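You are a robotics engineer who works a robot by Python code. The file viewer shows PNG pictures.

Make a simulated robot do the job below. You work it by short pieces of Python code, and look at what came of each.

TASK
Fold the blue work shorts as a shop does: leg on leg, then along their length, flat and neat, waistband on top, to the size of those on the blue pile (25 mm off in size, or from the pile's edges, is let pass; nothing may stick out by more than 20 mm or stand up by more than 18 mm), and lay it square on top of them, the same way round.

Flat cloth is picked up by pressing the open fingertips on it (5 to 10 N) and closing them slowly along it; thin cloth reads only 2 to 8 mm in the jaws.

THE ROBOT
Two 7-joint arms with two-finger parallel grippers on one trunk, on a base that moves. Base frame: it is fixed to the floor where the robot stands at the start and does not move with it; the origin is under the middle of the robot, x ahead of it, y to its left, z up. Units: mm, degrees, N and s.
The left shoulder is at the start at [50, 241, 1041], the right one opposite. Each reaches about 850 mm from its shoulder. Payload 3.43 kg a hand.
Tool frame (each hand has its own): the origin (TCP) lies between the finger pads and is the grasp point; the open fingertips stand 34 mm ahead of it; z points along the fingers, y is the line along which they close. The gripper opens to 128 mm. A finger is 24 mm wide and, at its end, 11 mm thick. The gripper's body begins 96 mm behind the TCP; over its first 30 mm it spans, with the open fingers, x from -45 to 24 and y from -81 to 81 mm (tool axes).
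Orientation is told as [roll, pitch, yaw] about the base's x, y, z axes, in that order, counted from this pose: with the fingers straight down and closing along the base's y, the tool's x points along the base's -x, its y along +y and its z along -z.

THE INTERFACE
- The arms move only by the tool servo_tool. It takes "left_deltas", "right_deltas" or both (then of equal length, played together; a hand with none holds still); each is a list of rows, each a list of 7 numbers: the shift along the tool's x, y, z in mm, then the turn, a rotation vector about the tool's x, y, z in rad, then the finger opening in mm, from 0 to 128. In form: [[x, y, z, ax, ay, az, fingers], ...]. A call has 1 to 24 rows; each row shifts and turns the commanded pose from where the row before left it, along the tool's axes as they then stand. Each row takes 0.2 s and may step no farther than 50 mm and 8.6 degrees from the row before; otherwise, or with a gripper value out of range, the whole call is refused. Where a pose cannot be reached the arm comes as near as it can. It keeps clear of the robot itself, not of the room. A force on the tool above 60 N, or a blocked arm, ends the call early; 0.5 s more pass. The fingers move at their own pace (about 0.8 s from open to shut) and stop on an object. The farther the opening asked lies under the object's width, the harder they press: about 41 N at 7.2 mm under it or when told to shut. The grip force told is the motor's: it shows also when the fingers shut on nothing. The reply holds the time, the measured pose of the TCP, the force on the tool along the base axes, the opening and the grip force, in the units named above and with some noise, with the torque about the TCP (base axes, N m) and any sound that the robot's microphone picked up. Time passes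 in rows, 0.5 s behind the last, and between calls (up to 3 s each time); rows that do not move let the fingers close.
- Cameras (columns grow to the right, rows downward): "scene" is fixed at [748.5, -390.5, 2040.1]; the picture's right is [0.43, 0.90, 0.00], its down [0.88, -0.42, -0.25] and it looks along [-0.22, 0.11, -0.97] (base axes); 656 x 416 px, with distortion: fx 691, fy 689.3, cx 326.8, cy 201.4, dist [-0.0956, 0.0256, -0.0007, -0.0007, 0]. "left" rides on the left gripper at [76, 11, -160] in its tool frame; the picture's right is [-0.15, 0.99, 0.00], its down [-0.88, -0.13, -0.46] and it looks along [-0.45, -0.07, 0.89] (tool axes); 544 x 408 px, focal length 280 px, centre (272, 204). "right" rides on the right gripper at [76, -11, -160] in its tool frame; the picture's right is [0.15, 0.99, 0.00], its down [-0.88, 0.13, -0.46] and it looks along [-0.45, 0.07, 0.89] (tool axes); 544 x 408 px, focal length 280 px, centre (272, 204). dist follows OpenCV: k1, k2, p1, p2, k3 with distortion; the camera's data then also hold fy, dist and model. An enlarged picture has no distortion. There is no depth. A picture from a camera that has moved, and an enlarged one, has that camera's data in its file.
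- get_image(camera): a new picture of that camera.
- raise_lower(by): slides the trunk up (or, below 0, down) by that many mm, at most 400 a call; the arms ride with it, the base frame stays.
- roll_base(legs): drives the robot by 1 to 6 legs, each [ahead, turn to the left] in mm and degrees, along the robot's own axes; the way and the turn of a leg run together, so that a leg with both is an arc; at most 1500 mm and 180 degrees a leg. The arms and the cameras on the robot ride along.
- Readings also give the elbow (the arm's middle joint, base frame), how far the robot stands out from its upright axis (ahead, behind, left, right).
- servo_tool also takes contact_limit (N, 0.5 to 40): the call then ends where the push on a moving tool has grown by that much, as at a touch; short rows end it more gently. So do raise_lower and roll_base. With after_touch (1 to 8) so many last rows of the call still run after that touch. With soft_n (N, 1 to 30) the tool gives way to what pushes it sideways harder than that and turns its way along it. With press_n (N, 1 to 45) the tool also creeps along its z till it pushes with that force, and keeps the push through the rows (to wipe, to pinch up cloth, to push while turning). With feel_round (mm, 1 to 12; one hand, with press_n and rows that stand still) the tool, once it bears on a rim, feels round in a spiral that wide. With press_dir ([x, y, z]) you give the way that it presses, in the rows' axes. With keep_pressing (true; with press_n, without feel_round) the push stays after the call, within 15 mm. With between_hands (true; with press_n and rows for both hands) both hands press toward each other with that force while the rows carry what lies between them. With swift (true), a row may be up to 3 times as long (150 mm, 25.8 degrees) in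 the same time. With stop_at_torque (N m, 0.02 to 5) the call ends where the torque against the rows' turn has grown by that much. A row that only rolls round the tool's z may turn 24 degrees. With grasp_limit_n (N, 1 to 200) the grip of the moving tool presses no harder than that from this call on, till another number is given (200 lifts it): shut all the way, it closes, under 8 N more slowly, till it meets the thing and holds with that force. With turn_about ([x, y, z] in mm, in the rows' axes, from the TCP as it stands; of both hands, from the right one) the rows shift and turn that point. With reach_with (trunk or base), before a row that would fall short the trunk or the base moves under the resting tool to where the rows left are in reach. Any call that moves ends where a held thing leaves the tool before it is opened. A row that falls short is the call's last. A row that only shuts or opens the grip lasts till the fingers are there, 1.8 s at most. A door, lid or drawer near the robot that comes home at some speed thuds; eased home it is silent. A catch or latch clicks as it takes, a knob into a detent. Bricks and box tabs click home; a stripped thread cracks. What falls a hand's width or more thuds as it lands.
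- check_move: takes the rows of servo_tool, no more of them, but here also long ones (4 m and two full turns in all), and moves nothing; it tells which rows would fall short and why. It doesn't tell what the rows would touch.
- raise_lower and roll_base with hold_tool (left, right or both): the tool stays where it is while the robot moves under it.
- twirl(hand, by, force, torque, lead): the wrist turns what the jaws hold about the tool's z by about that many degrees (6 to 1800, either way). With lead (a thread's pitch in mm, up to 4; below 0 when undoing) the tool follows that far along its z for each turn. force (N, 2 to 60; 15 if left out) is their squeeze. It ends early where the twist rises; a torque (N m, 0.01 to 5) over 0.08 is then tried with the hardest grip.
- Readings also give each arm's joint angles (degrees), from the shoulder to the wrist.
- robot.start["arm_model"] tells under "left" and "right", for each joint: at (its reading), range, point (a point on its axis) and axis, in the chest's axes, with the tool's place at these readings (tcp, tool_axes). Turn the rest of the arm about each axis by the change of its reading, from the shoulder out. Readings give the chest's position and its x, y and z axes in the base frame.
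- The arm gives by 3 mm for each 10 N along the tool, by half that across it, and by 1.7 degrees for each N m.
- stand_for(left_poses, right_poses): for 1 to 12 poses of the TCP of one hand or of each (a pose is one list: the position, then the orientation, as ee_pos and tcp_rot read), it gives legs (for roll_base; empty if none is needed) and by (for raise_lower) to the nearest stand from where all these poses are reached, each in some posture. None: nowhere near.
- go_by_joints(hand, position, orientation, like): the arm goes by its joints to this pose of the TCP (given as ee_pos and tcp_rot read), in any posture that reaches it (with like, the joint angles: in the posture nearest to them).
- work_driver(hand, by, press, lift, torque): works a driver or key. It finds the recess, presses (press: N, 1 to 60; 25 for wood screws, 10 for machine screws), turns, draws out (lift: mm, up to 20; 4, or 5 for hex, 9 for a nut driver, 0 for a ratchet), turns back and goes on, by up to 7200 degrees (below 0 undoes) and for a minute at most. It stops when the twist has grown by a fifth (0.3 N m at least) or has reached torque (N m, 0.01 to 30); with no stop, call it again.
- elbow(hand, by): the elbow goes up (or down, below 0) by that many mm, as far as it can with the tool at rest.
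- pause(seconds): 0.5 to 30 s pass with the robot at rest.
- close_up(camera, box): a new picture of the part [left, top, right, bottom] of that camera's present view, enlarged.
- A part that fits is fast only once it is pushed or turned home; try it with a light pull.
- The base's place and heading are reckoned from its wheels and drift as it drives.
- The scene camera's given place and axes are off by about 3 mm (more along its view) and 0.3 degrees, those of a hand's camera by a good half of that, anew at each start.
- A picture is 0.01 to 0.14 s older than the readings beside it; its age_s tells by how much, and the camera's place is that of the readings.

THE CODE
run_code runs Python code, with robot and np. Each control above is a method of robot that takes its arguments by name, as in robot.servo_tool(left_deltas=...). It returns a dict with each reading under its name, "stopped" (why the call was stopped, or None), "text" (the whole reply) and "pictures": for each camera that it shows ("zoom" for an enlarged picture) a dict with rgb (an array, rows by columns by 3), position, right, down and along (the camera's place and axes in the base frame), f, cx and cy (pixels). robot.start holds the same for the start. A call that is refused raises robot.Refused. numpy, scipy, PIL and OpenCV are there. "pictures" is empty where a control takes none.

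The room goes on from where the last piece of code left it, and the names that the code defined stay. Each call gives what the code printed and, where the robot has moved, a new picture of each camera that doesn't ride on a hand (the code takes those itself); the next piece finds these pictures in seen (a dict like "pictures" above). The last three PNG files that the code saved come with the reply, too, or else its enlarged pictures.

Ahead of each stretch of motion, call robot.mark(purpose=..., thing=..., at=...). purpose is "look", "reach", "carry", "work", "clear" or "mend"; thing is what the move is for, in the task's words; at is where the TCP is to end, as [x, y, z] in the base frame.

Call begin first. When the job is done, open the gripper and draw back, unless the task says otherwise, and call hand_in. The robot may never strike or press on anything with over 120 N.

Request:
begin()

```text
The code runs in /workdir/runs/start0.
time: 0.0
left_ee_pos: [440.4, -12.0, 1056.5]
left_tcp_rot: [0.0, 0.0, 0.1]
left_wrist_force: [0.0, 0.0, 0.0]
left_ft_torque: [0.0, 0.0, 0.0]
left_width: 127.9
left_gripper_force: 0.1
left_joint angles: [131.0, 3.7, -103.2, 67.6, -48.6, 97.3, -118.2]
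left_elbow: [287.0, 242.0, 1241.0]
right_ee_pos: [298.3, -324.2, 1102.3]
right_tcp_rot: [0.1, 0.0, -0.1]
right_wrist_force: [0.0, 0.0, 0.0]
right_ft_torque: [0.0, 0.0, 0.0]
right_width: 127.9
right_gripper_force: 0.2
right_joint angles: [8.2, 135.3, 23.1, 106.6, -36.4, 100.6, -151.4]
right_elbow: [36.0, -453.0, 1267.0]
trunk travel left (down, up): [-212.0, 189.0]
robot x, y, heading: [1.5, -1.3, -0.2]
stands out: [490.0, 280.0, 310.0, 530.0]
chest position: [-0.0, -0.0, 1040.5]
chest axes: [[1.0, 0.0, 0.0], [0.0, 1.0, 0.0], [0.0, 0.0, 1.0]]
at 0 s; pictures: scene
```

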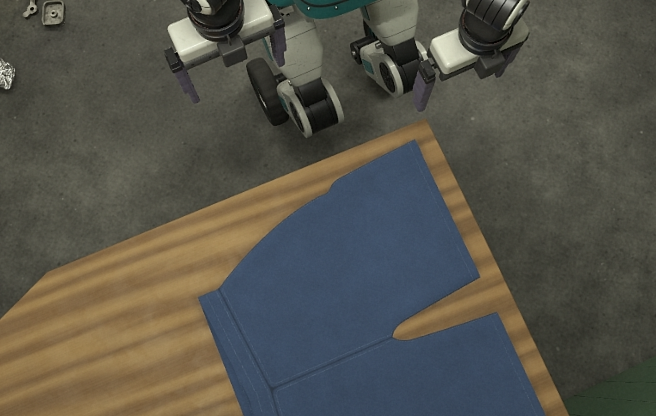

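```python
from PIL import Image
import json
print(robot.start.keys())
print(robot.start['arm_model'])
P={}
for c in ['scene','left','right']:
    r=robot.get_image(camera=c)
    p=r['pictures'][c]; P[c]=p
    print(c,{k:v for k,v in p.items() if k!='rgb'})
    im=Image.fromarray(p['rgb']); im=im.resize((im.width*2,im.height*2),Image.LANCZOS); im.save(f'{c}0.png')
```

```text
dict_keys(['stopped', 'text', 'time', 'left_ee_pos', 'left_tcp_rot', 'left_wrist_force', 'left_ft_torque', 'left_width', 'left_gripper_force', 'left_joint angles', 'left_elbow', 'right_ee_pos', 'right_tcp_rot', 'right_wrist_force', 'right_ft_torque', 'right_width', 'right_gripper_force', 'right_joint angles', 'right_elbow', 'trunk travel left (down, up)', 'robot x, y, heading', 'stands out', 'chest position', 'chest axes', 'pictures', 'arm_model'])
{'left': {'at': [131.03, 3.68, -103.22, 67.61, -48.58, 97.35, -118.18], 'range': [[-66.0, 170.0], [-23.0, 147.0], [-147.0, 147.0], [2.0, 144.0], [-164.0, 164.0], [-115.0, 115.0], [-172.0, 172.0]], 'point': [[50.0, 176.8, 0.0], [50.0, 241.2, 0.0], [120.0, 247.1, 60.9], [287.3, 241.6, 200.5], [344.8, 166.4, 225.9], [440.5, -11.9, 252.0], [440.5, -11.9, 197.0]], 'axis': [[0.0, -1.0, 0.0], [-0.6565, 0.0, 0.7544], [-0.7528, -0.0643, -0.6551], [0.628, 0.2281, -0.744], [-0.4692, 0.8738, -0.1281], [0.8811, 0.473, -0.0005], [0.0004, 0.0005, 1.0]], 'slides': [False, False, False, False, False, False, False], 'tcp': [440.4, -12.0, 16.0], 'tool_axes': [[-1.0, -0.0009, 0.0004], [-0.0009, 1.0, -0.0005], [-0.0004, -0.0005, -1.0]]}, 'right': {'at': [8.17, 135.34, 23.1, 106.63, -36.36, 100.6, -151.42], 'range': [[-66.0, 170.0], [-23.0, 147.0], [-147.0, 147.0], [2.0, 144.0], [-164.0, 164.0], [-115.0, 115.0], [-172.0, 172.0]], 'point': [[50.0, -176.7, 0.0], [50.0, -241.1, 0.0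], [40.6, -306.5, 65.5], [36.1, -453.5, 226.3], [122.0, -420.3, 259.9], [298.3, -324.8, 297.7], [298.3, -324.6, 242.7]], 'axis': [[0.0, -1.0, 0.0], [-0.9898, 0.0, -0.1422], [-0.1011, -0.7029, 0.7041], [-0.4802, 0.6543, 0.5842], [0.8638, 0.4685, 0.1853], [-0.4771, 0.8788, 0.002], [0.0002, 0.0024, -1.0]], 'slides': [False, False, False, False, False, False, False], 'tcp': [298.3, -324.2, 61.7], 'tool_axes': [[-1.0, 0.0015, -0.0002], [0.0015, 1.0, 0.0024], [0.0002, 0.0024, -1.0]]}}
scene {'position': array([ 748.5, -390.5, 2040.1]), 'right': array([0.429 , 0.9033, 0.    ]), 'down': array([ 0.8751, -0.4156, -0.2477]), 'along': array([-0.2238,  0.1063, -0.9688]), 'f': 691.0, 'cx': 326.8, 'cy': 201.4, 'fy': 689.3, 'dist': array([-0.0956,  0.0256, -0.0007, -0.0007,  0.    ]), 'model': 'radial', 'age_s': 0.114}
left {'position': array([ 3.6450e+02, -7.0000e-01,  1.2154e+03]), 'right': array([ 1.454e-01,  9.894e-01, -5.000e-04]), 'down': array([ 0.8803, -0.1291,  0.4565]), 'along': array([ 0.4515, -0.0668, -0.8898]), 'f': 279.7, 'cx': 272.0, 'cy': 204.0, 'age_s': 0.1}
right {'position': array([ 221.4, -335.7, 1262.6]), 'right': array([-0.145 ,  0.9894,  0.0019]), 'down': array([0.88  , 0.1281, 0.4573]), 'along': array([ 0.4523,  0.068 , -0.8893]), 'f': 279.7, 'cx': 272.0, 'cy': 204.0, 'age_s': 0.096}
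at 0 s; pictures: scene0.png, left0.png, right0.png
```

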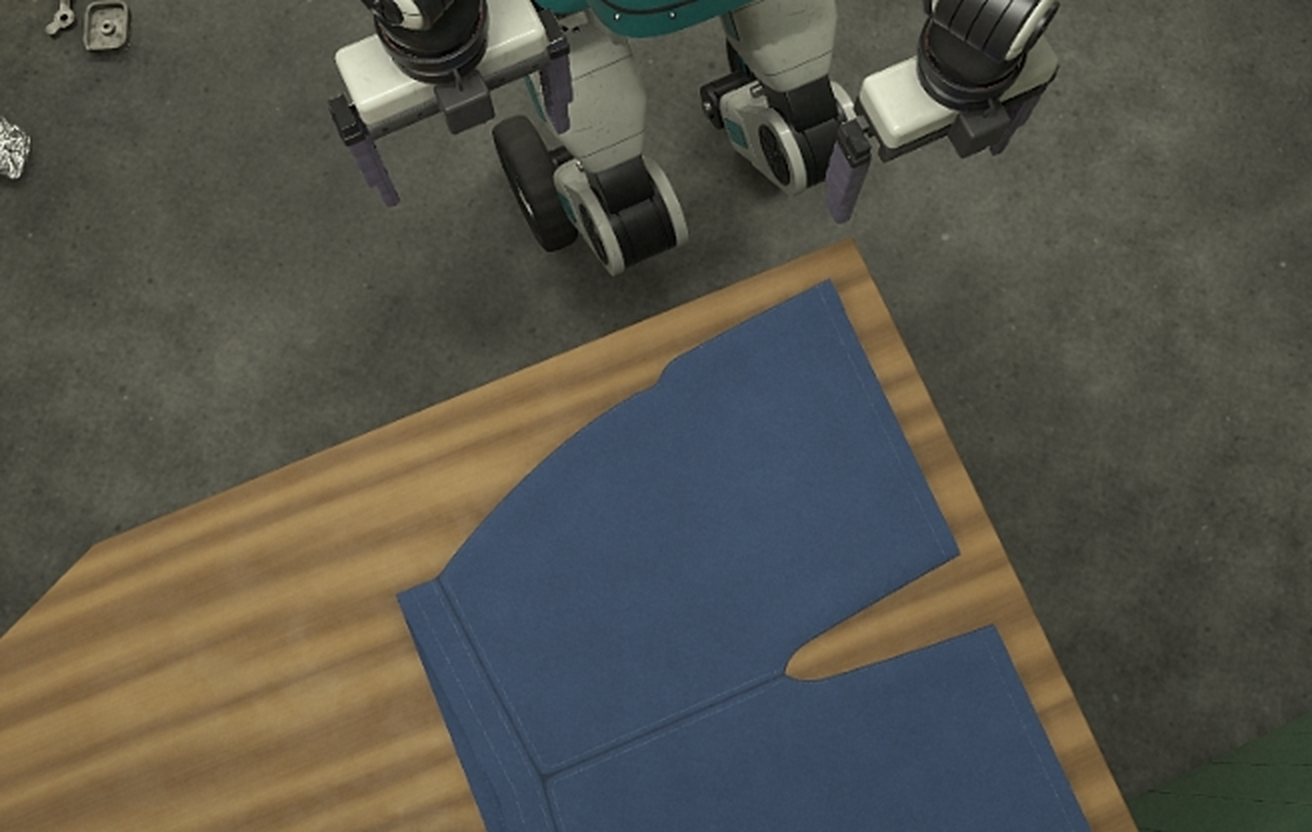

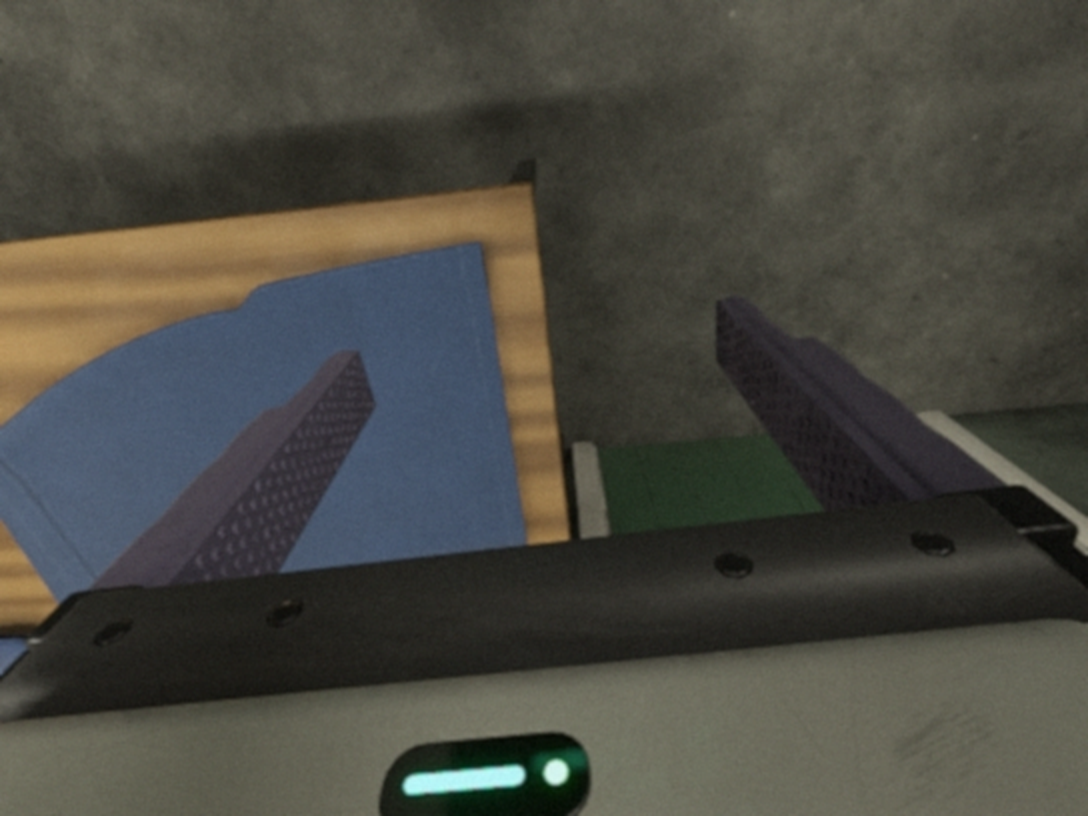

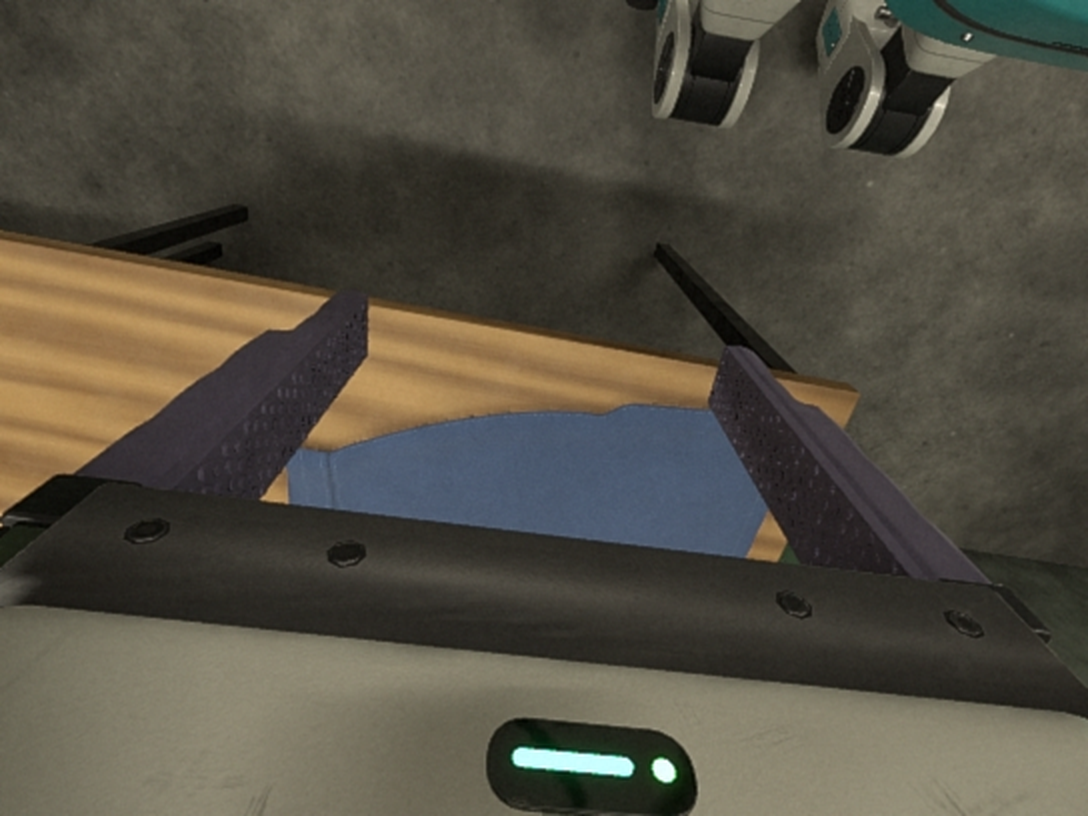

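```python
import cv2
from scipy.spatial.transform import Rotation as Rot
def ray(p,u,v):
    if 'dist' in p and p.get('dist') is not None:
        K=np.array([[p['f'],0,p['cx']],[0,p.get('fy',p['f']),p['cy']],[0,0,1]])
        x,y=cv2.undistortPoints(np.array([[[u,v]]],float),K,np.array(p['dist'],float))[0,0]
    else:
        x=(u-p['cx'])/p['f']; y=(v-p['cy'])/p.get('fy',p['f'])
    d=np.array(p['along'])+x*np.array(p['right'])+y*np.array(p['down'])
    return np.array(p['position'],float),d/np.linalg.norm(d)
def onz(p,u,v,z):
    o,d=ray(p,u,v); return o+d*(z-o[2])/d[2]
def tri(*obs):
    A=np.zeros((3,3));b=np.zeros(3);rs=[]
    for p,u,v in obs:
        o,d=ray(p,u,v);M=np.eye(3)-np.outer(d,d);A+=M;b+=M@o;rs.append((o,M))
    X=np.linalg.solve(A,b)
    return X.round(1),[round(float(np.linalg.norm(M@(X-o))),1) for o,M in rs]
def proj(p,X):
    X=np.atleast_2d(np.array(X,float))-np.array(p['position'])
    z=X@np.array(p['along']); x=X@np.array(p['right'])/z; y=X@np.array(p['down'])/z
    if 'dist' in p and p.get('dist') is not None:
        k1,k2,p1,p2,k3=p['dist']; r2=x*x+y*y; s=1+k1*r2+k2*r2**2+k3*r2**3
        x,y=x*s+2*p1*x*y+p2*(r2+2*x*x), y*s+p1*(r2+2*y*y)+2*p2*x*y
    return np.stack([p['cx']+p['f']*x,p['cy']+p.get('fy',p['f'])*y],-1), z
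def ortho(p,z,x0,x1,y0,y1,s=1.0,grid=50,name=None):
    # top view: up = +x, left = +y
    xs=np.arange(x1,x0,-1/s); ys=np.arange(y1,y0,-1/s)
    XX,YY=np.meshgrid(xs,ys,indexing='ij')
    uv,dep=proj(p,np.stack([XX.ravel(),YY.ravel(),np.full(XX.size,z)],-1))
    uv[dep<=0]=-10
    if 'dist' in p and p.get('dist') is not None:
        pass
    m=uv.reshape(XX.shape+(2,)).astype(np.float32)
    im=cv2.remap(p['rgb'],m[...,0],m[...,1],cv2.INTER_CUBIC)
    im=np.ascontiguousarray(im)
    if grid:
        ov=im.copy()
        for x in range(int(np.ceil(x0/grid))*grid,int(x1)+1,grid):
            r=int(round((x1-x)*s)); cv2.line(ov,(0,r),(im.shape[1],r),(255,255,255),1)
        for y in range(int(np.ceil(y0/grid))*grid,int(y1)+1,grid):
            c=int(round((y1-y)*s)); cv2.line(ov,(c,0),(c,im.shape[0]),(255,255,255),1)
        im=cv2.addWeighted(ov,0.25,im,0.75,0)
        for x in range(int(np.ceil(x0/grid))*grid,int(x1)+1,grid):
            r=int(round((x1-x)*s)); cv2.putText(im,str(x),(2,r-2),0,0.4,(255,255,0),1)
        for y in range(int(np.ceil(y0/grid))*grid,int(y1)+1,grid):
            c=int(round((y1-y)*s)); cv2.putText(im,str(y),(c+2,12),0,0.4,(255,255,0),1)
    if name: Image.fromarray(im).save(name)
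    return im
S,L,R_=P['scene'],P['left'],P['right']
print('table corner',tri((S,427,119.5),(L,266,91.5),(R_,429,196)))
print('hem corner',tri((S,415,140),(L,240.5,121.5)))
print('waist corner',tri((S,199,298),(R_,143.5,231)))
print('waist seam',tri((S,220,289),(R_,165,226),(L,0,214)))
print('notch',tri((S,330,191.5),(R_,303,206),(L,121,153)))
```

```text
table corner (array([399.5, -14.1, 799.4]), [3.4, 1.6, 2.6])
hem corner (array([431.2, -55.8, 820.3]), [1.4, 1.4])
waist corner (array([ 531.9, -532.3,  826.5]), [3.7, 3.7])
waist seam (array([ 529. , -496.8,  800.6]), [2.3, 3.8, 3.5])
notch (array([ 450.7, -242.7,  807.5]), [1.7, 2.0, 2.9])
at 0 s; pictures: none, as the robot has not moved
```

```python
def zoom(cam,box,name=None):
    r=robot.close_up(camera=cam,box=box); p=r['pictures']['zoom']
    if name: Image.fromarray(p['rgb']).save(name)
    return p
Z1=zoom('scene',[310,100,470,220],'z1.png')
Z2=zoom('left',[100,70,300,220],'z2.png')
Z3=zoom('left',[0,260,120,350],'z3.png')
print(Z1['rgb'].shape,{k:v for k,v in Z1.items() if k!='rgb'})
```

```text
(418, 656, 3) {'position': array([ 748.5, -390.5, 2040.1]), 'right': array([0.429 , 0.9033, 0.    ]), 'down': array([ 0.8751, -0.4156, -0.2477]), 'along': array([-0.2238,  0.1063, -0.9688]), 'f': 2387.0, 'cx': 108.0, 'cy': 353.2, 'age_s': 0.114}
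at 0 s; pictures: z1.png, z2.png, z3.png
```

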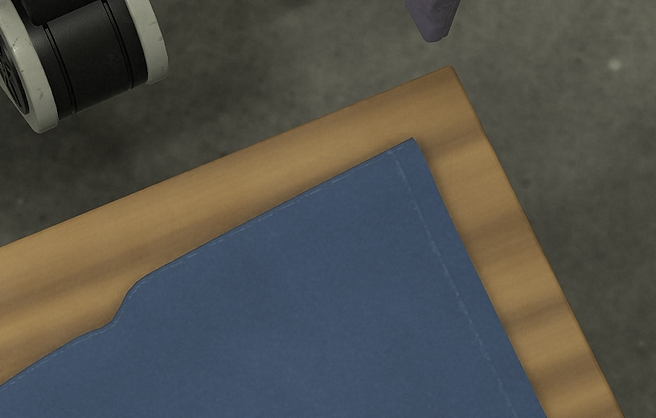

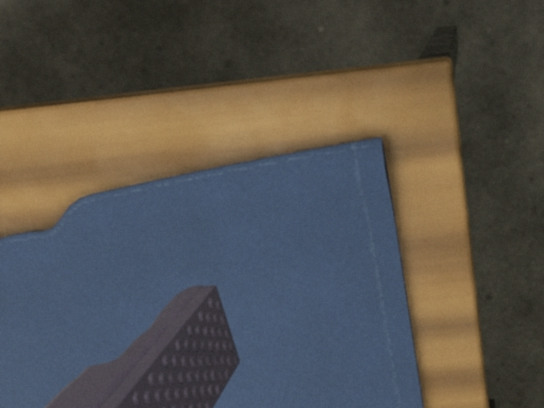

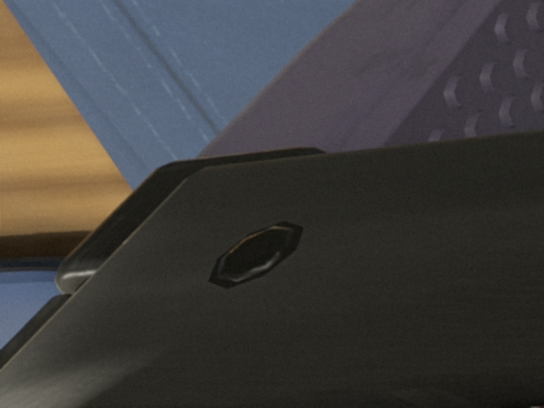

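```python
print(tri((Z1,413,138.5),(Z2,382,140)))
print(tri((Z1,451,66),(Z2,452,61)))
print(tri((Z1,138,281),(Z2,82,197)))
print(tri((Z1,112,322),(Z2,52,231)))
for z in (810,850):
    print(onz(Z3,20,262,z),onz(Z3,10,330,z))
a=ortho(S,808,250,1100,-1100,150,1.0,name='o1.png')
a=ortho(L,808,250,1100,-1100,150,1.0,name='o2.png')
a=ortho(R_,808,250,1100,-1100,150,1.0,name='o3.png')
```

```text
(array([430.8, -55.8, 821.7]), [1.6, 1.6])
(array([400. , -15.3, 812.7]), [1.6, 1.6])
(array([ 437.6, -222.7,  811.2]), [2.5, 2.5])
(array([ 452.7, -245.2,  812.9]), [2.6, 2.6])
[ 750.90207886 -614.96869848  810.        ] [ 792.33950498 -645.91344483  810.        ]
[ 712.7765654  -554.36004545  850.        ] [ 750.12544431 -582.25153611  850.        ]
at 0 s; pictures: o1.png, o2.png, o3.png
```

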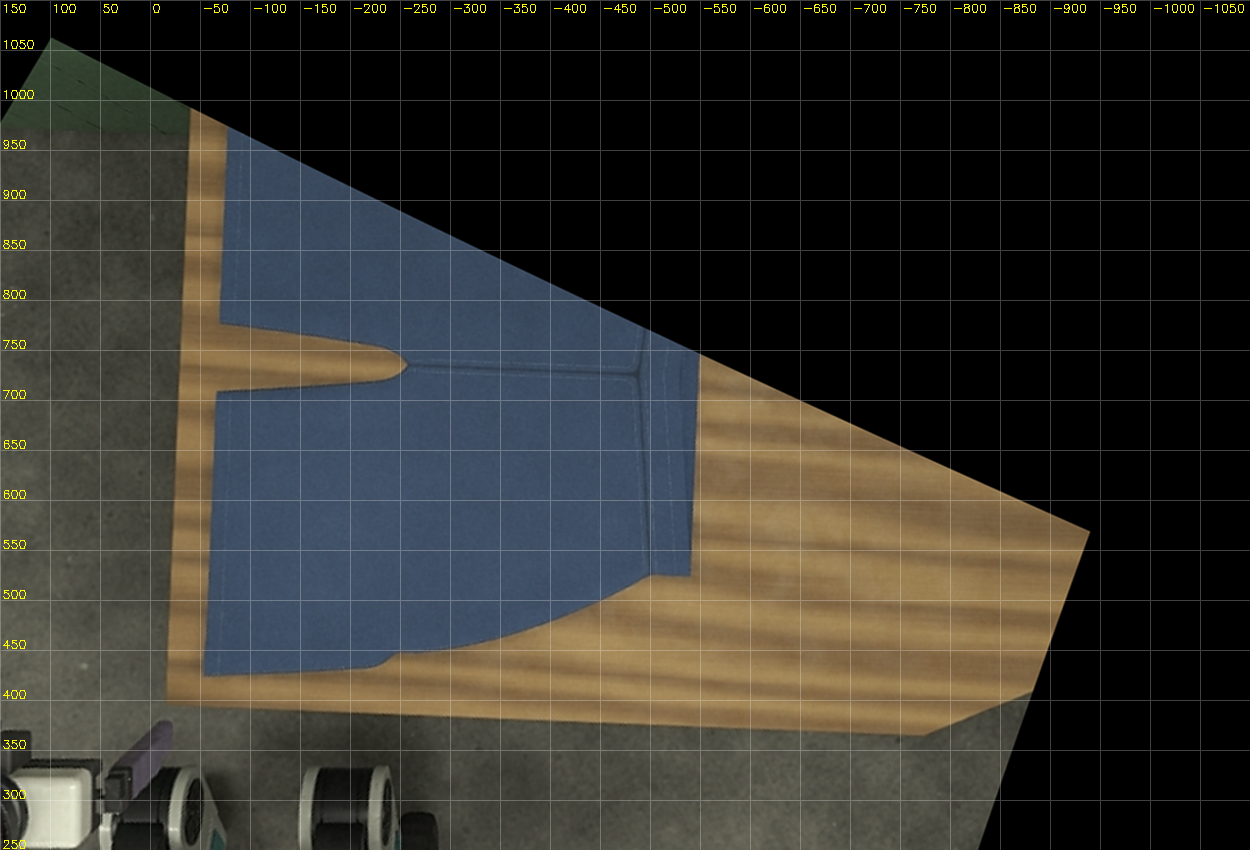

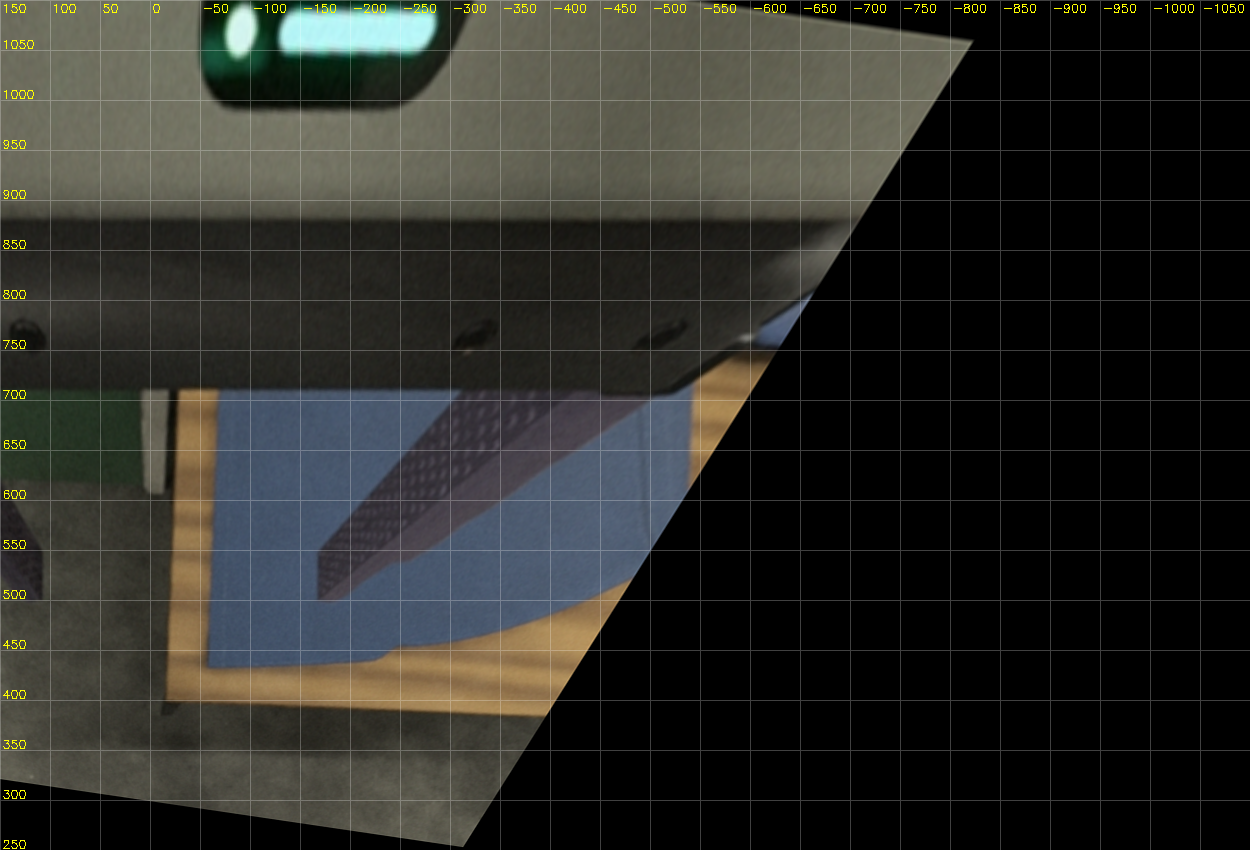

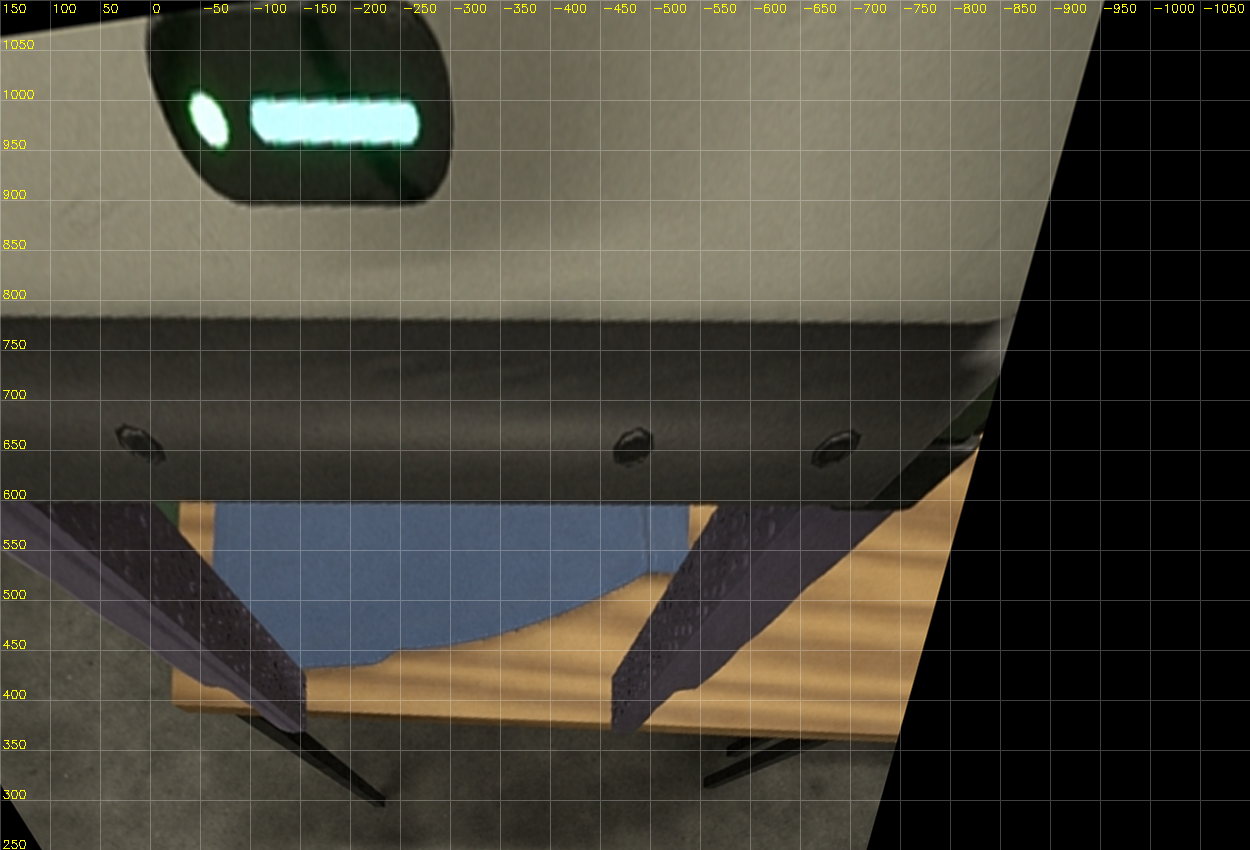

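```python
print('feet',onz(R_,329,123,0),onz(R_,121,106,0),onz(R_,108,124,0),onz(L,264,81,0))
print('knees',tri((S,308,137),(R_,331,57)),tri((S,394,97),(R_,418,75)))
print('green',onz(L,300,222,0),onz(L,380,218,0),onz(S,565,398,0),onz(S,655,356,0))
R0=np.diag([-1.,1,-1])
def RR(rpy): return Rot.from_euler('xyz',rpy,degrees=True).as_matrix()@R0
def rpy_of(R): return Rot.from_matrix(R@R0.T).as_euler('xyz',degrees=True)
last=robot.start
def pose(h,r=None):
    r=r or last
    return np.array(r[h+'_ee_pos'],float),RR(r[h+'_tcp_rot'])
def rows_from(p0,R0_,seq):
    rows=[];p=np.array(p0,float);R=R0_
    for (q,Q,w) in seq:
        q=np.array(q,float)
        rows.append([*(R.T@(q-p)),*Rot.from_matrix(R.T@Q).as_rotvec(),float(w)])
        p,R=q,Q
    return [[float(v) for v in r] for r in rows]
def slerp(A,B,t): return A@Rot.from_rotvec(Rot.from_matrix(A.T@B).as_rotvec()*t).as_matrix()
def ease(n):
    t=np.arange(1,n+1)/n
    return 0.5*t+0.5*(3*t*t-2*t**3)
def line(p0,A,p1,B,w0,w1,n):
    return [(np.array(p0)*(1-t)+np.array(p1)*t,slerp(A,B,t),w0*(1-t)+w1*t) for t in ease(n)]
def nrows(p0,A,p1,B,v=45,a=7.5):
    return int(max(1,np.ceil(1.25*np.linalg.norm(np.array(p1)-p0)/v),np.ceil(1.25*np.degrees(Rot.from_matrix(A.T@B).magnitude())/a)))
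def show(r):
    global last
    last=r
    print('t',r['time'],'stopped',r['stopped'])
    for h in ('left','right'):
        print(h,r[h+'_ee_pos'],r[h+'_tcp_rot'],'F',r[h+'_wrist_force'],'w',r[h+'_width'],'g',r[h+'_gripper_force'],'J',r[h+'_joint angles'],'E',r[h+'_elbow'])
    print('base',r['robot x, y, heading'],'chest',r['chest position'],'trunk',r['trunk travel left (down, up)'],'out',r['stands out'])
p,A=pose('right')
tgt=np.array([470,-540,1170.]);B=RR([0,-20,-15])
rows=rows_from(p,A,line(p,A,tgt,B,128,128,nrows(p,A,tgt,B)))
print(len(rows)); print(robot.check_move(right_deltas=rows)['text'])
```

```text
feet [428.96758363 -48.24048443   0.        ] [ 488.5097403  -949.87187689    0.        ] [  574.5351325  -1014.18113807     0.        ] [431.61878797 -43.41460394   0.        ]
knees (array([ 190.1, -175.2,  378.6]), [3.5, 3.5]) (array([201.3,  58.6, 429.5]), [4.1, 4.1])
green [1102.81337582   33.11186064    0.        ] [1137.77738778  432.08051113    0.        ] [1104.94681284  203.55290196    0.        ] [1121.30998258  507.19807344    0.        ]
8
every row is in reach
at 0 s; pictures: scene
```

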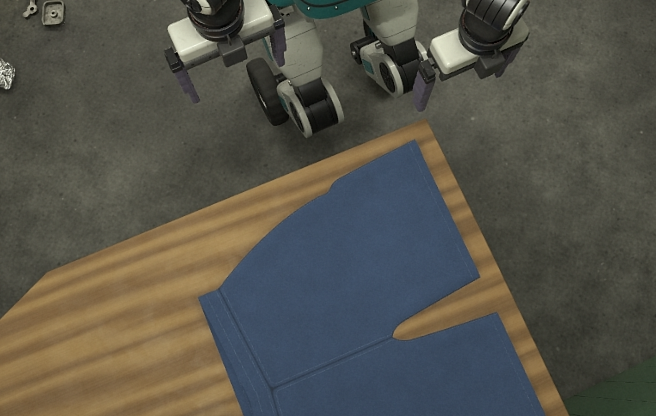

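```python
robot.mark(purpose="look",thing="blue pile",at=tgt.tolist())
r=robot.servo_tool(right_deltas=rows); show(r)
def snap(c,name=None,k=2):
    p=robot.get_image(camera=c)['pictures'][c]
    if name:
        im=Image.fromarray(p['rgb']); im.resize((im.width*k,im.height*k),Image.LANCZOS).save(name)
    return p
R1=snap('right','r1.png')
a=ortho(R1,812,350,1250,-1300,50,1.0,name='o1.png')
```

```text
t 2.2 stopped None
left [440.2, -11.9, 1056.5] [0.0, 0.0, 0.0] F [0.5, -0.2, -0.2] w 127.9 g 0.0 J [131.0, 3.7, -103.2, 67.7, -48.6, 97.3, -118.1] E [287.0, 242.0, 1241.0]
right [469.9, -540.9, 1169.7] [0.1, -19.8, -15.0] F [-1.1, 0.6, 1.2] w 127.9 g 0.0 J [-25.1, 128.8, 48.8, 52.5, -71.9, 103.5, -172.9] E [149.0, -473.0, 1222.0]
base [1.5, -1.3, -0.2] chest [-0.1, 0.1, 1040.8] trunk [-212.0, 189.0] out [510.0, 280.0, 310.0, 620.0]
at 2 s; pictures: scene, r1.png, o1.png
```

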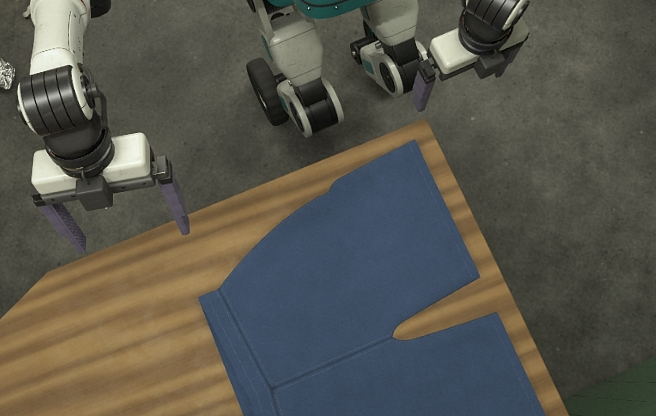

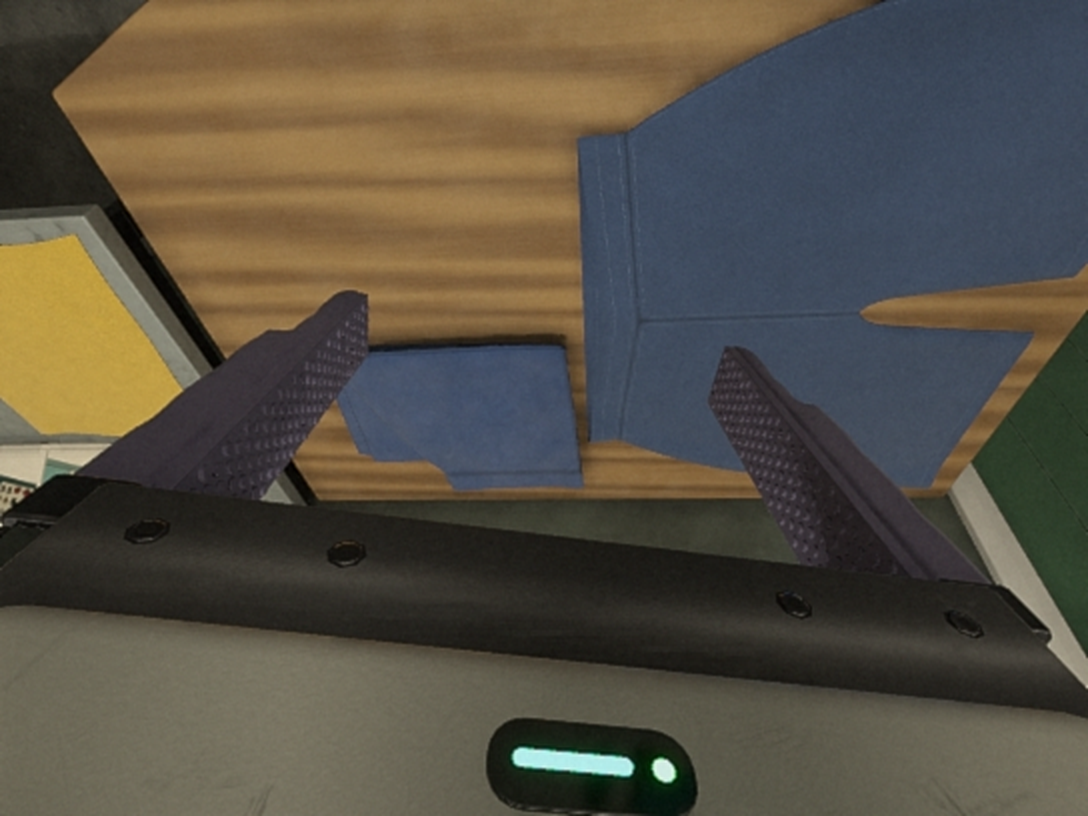

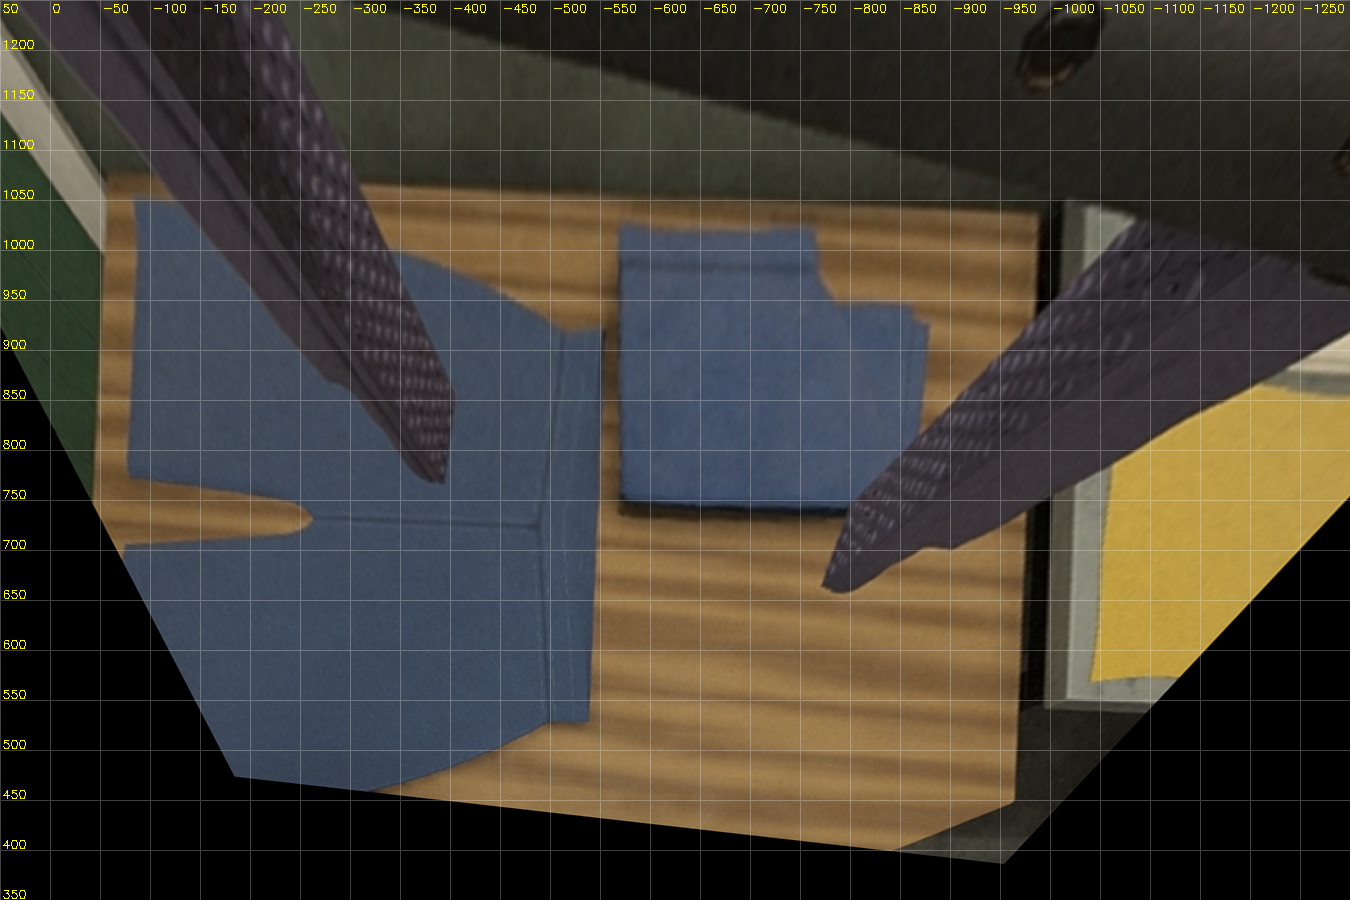

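```python
ZP=zoom('right',[160,155,310,260],'z1.png')
ZP2=zoom('right',[235,160,325,250])
ZP3=zoom('right',[160,170,250,250])
for n,p in (('z1.png',ZP),('z2.png',ZP2),('z3.png',ZP3)):
    a=p['rgb'].astype(float); a=np.clip((a/255)**0.8*1.4*255,0,255).astype(np.uint8)
    im=Image.fromarray(a); im.resize((im.width*2,im.height*2),Image.LANCZOS).save(n)
```

```text
at 2 s; pictures: z1.png, z2.png, z3.png
```

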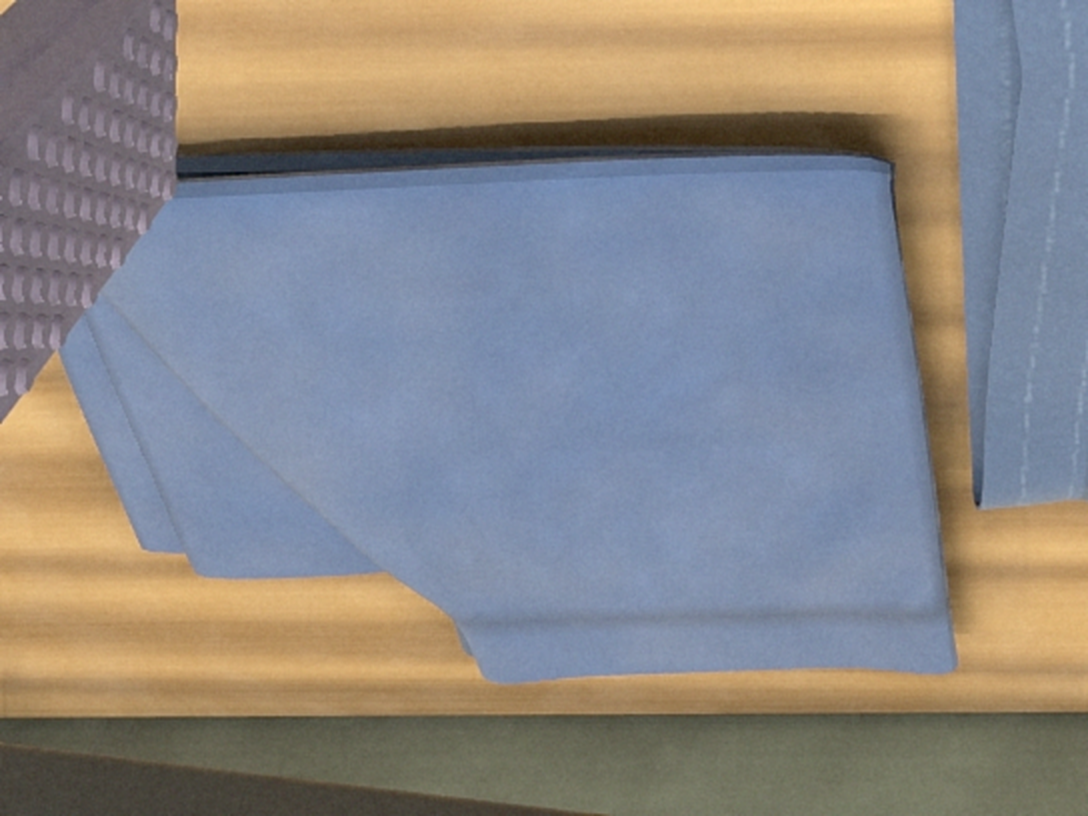

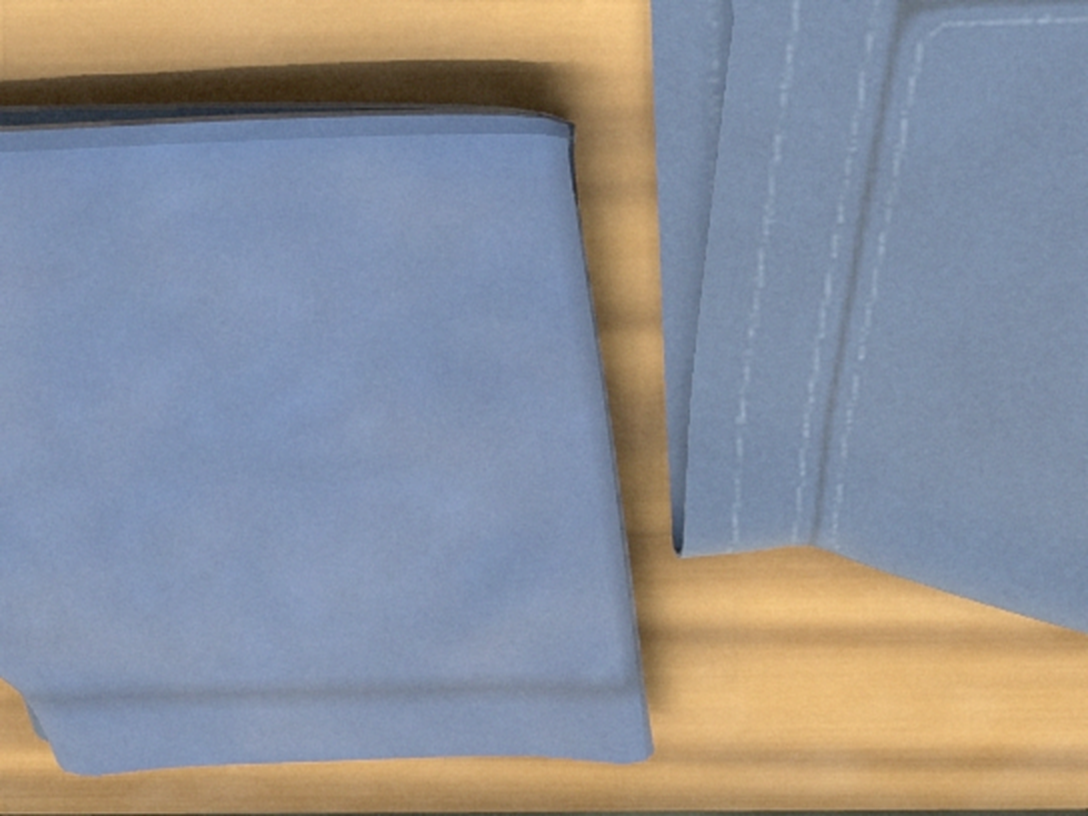

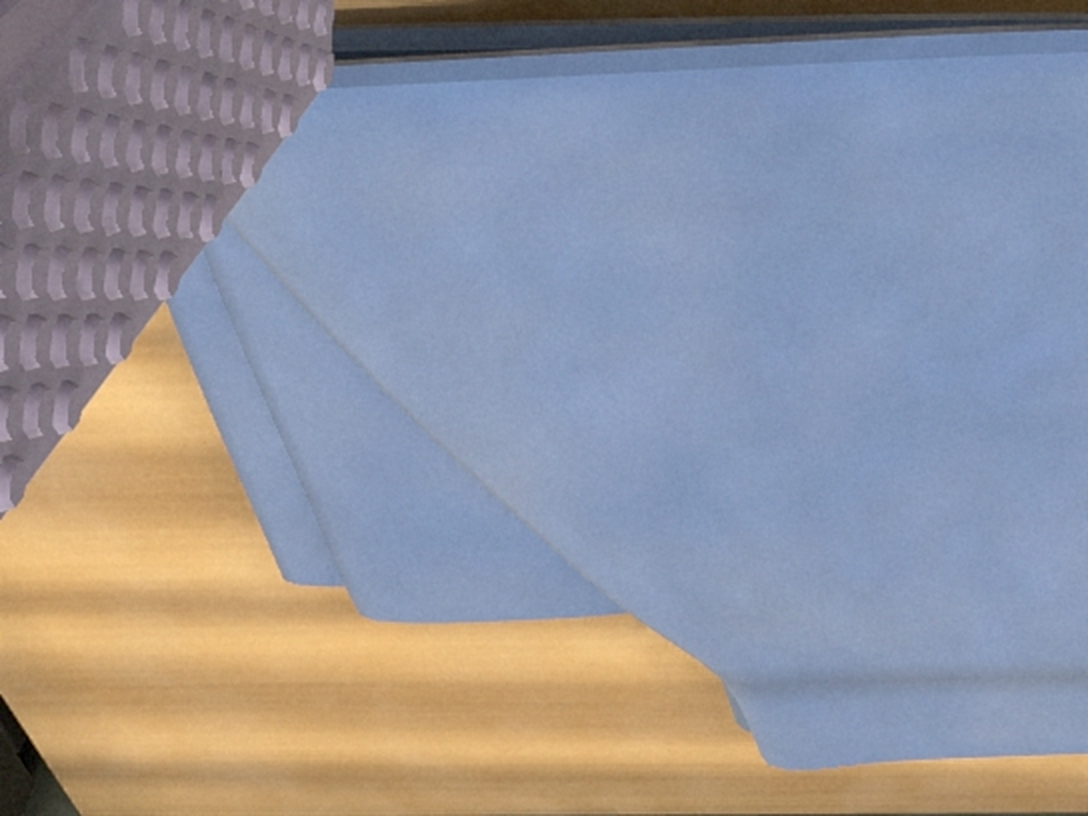

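```python
ZT=zoom('scene',[235,0,435,140])
a=ZT['rgb']; im=Image.fromarray(np.clip((a/255)**0.75*1.3*255,0,255).astype(np.uint8)); im.resize((im.width*2,im.height*2),Image.LANCZOS).save('z1.png')
a=R_['rgb'][0:110,300:544]; im=Image.fromarray(np.clip((a/255)**0.75*1.3*255,0,255).astype(np.uint8)); im.resize((im.width*5,im.height*5),Image.LANCZOS).save('z2.png')
for z in (700,800,900,1000,1100):
    print(z,onz(S,320,19,z).round(),onz(S,360,9,z).round(),onz(S,298,10,z).round(),'|',onz(R_,455,10,z).round(),onz(R_,490,24,z).round(),onz(R_,543,32,z).round())
print(onz(S,52,13,0),onz(S,5,75,0),onz(S,30,8,0))
```

```text
700 [ 64. -82. 700.] [ 79.   7. 700.] [  24. -115.  700.] | [103. -43. 700.] [113.  24. 700.] [111. 121. 700.]
800 [ 115. -105.  800.] [129. -22. 800.] [  78. -136.  800.] | [124. -95. 800.] [133. -40. 800.] [131.  39. 800.]
900 [ 166. -128.  900.] [179. -52. 900.] [ 132. -156.  900.] | [ 145. -147.  900.] [ 152. -104.  900.] [150. -42. 900.]
1000 [ 217. -151. 1000.] [ 229.  -82. 1000.] [ 186. -177. 1000.] | [ 166. -199. 1000.] [ 171. -168. 1000.] [ 170. -123. 1000.]
1100 [ 268. -174. 1100.] [ 279. -111. 1100.] [ 240. -198. 1100.] | [ 187. -251. 1100.] [ 190. -232. 1100.] [ 189. -204. 1100.]
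[-707.3251435  -718.04305153    0.        ] [-560.96889863 -934.46205557    0.        ] [-759.686179   -780.21993121    0.        ]
at 2 s; pictures: z1.png, z2.png
```

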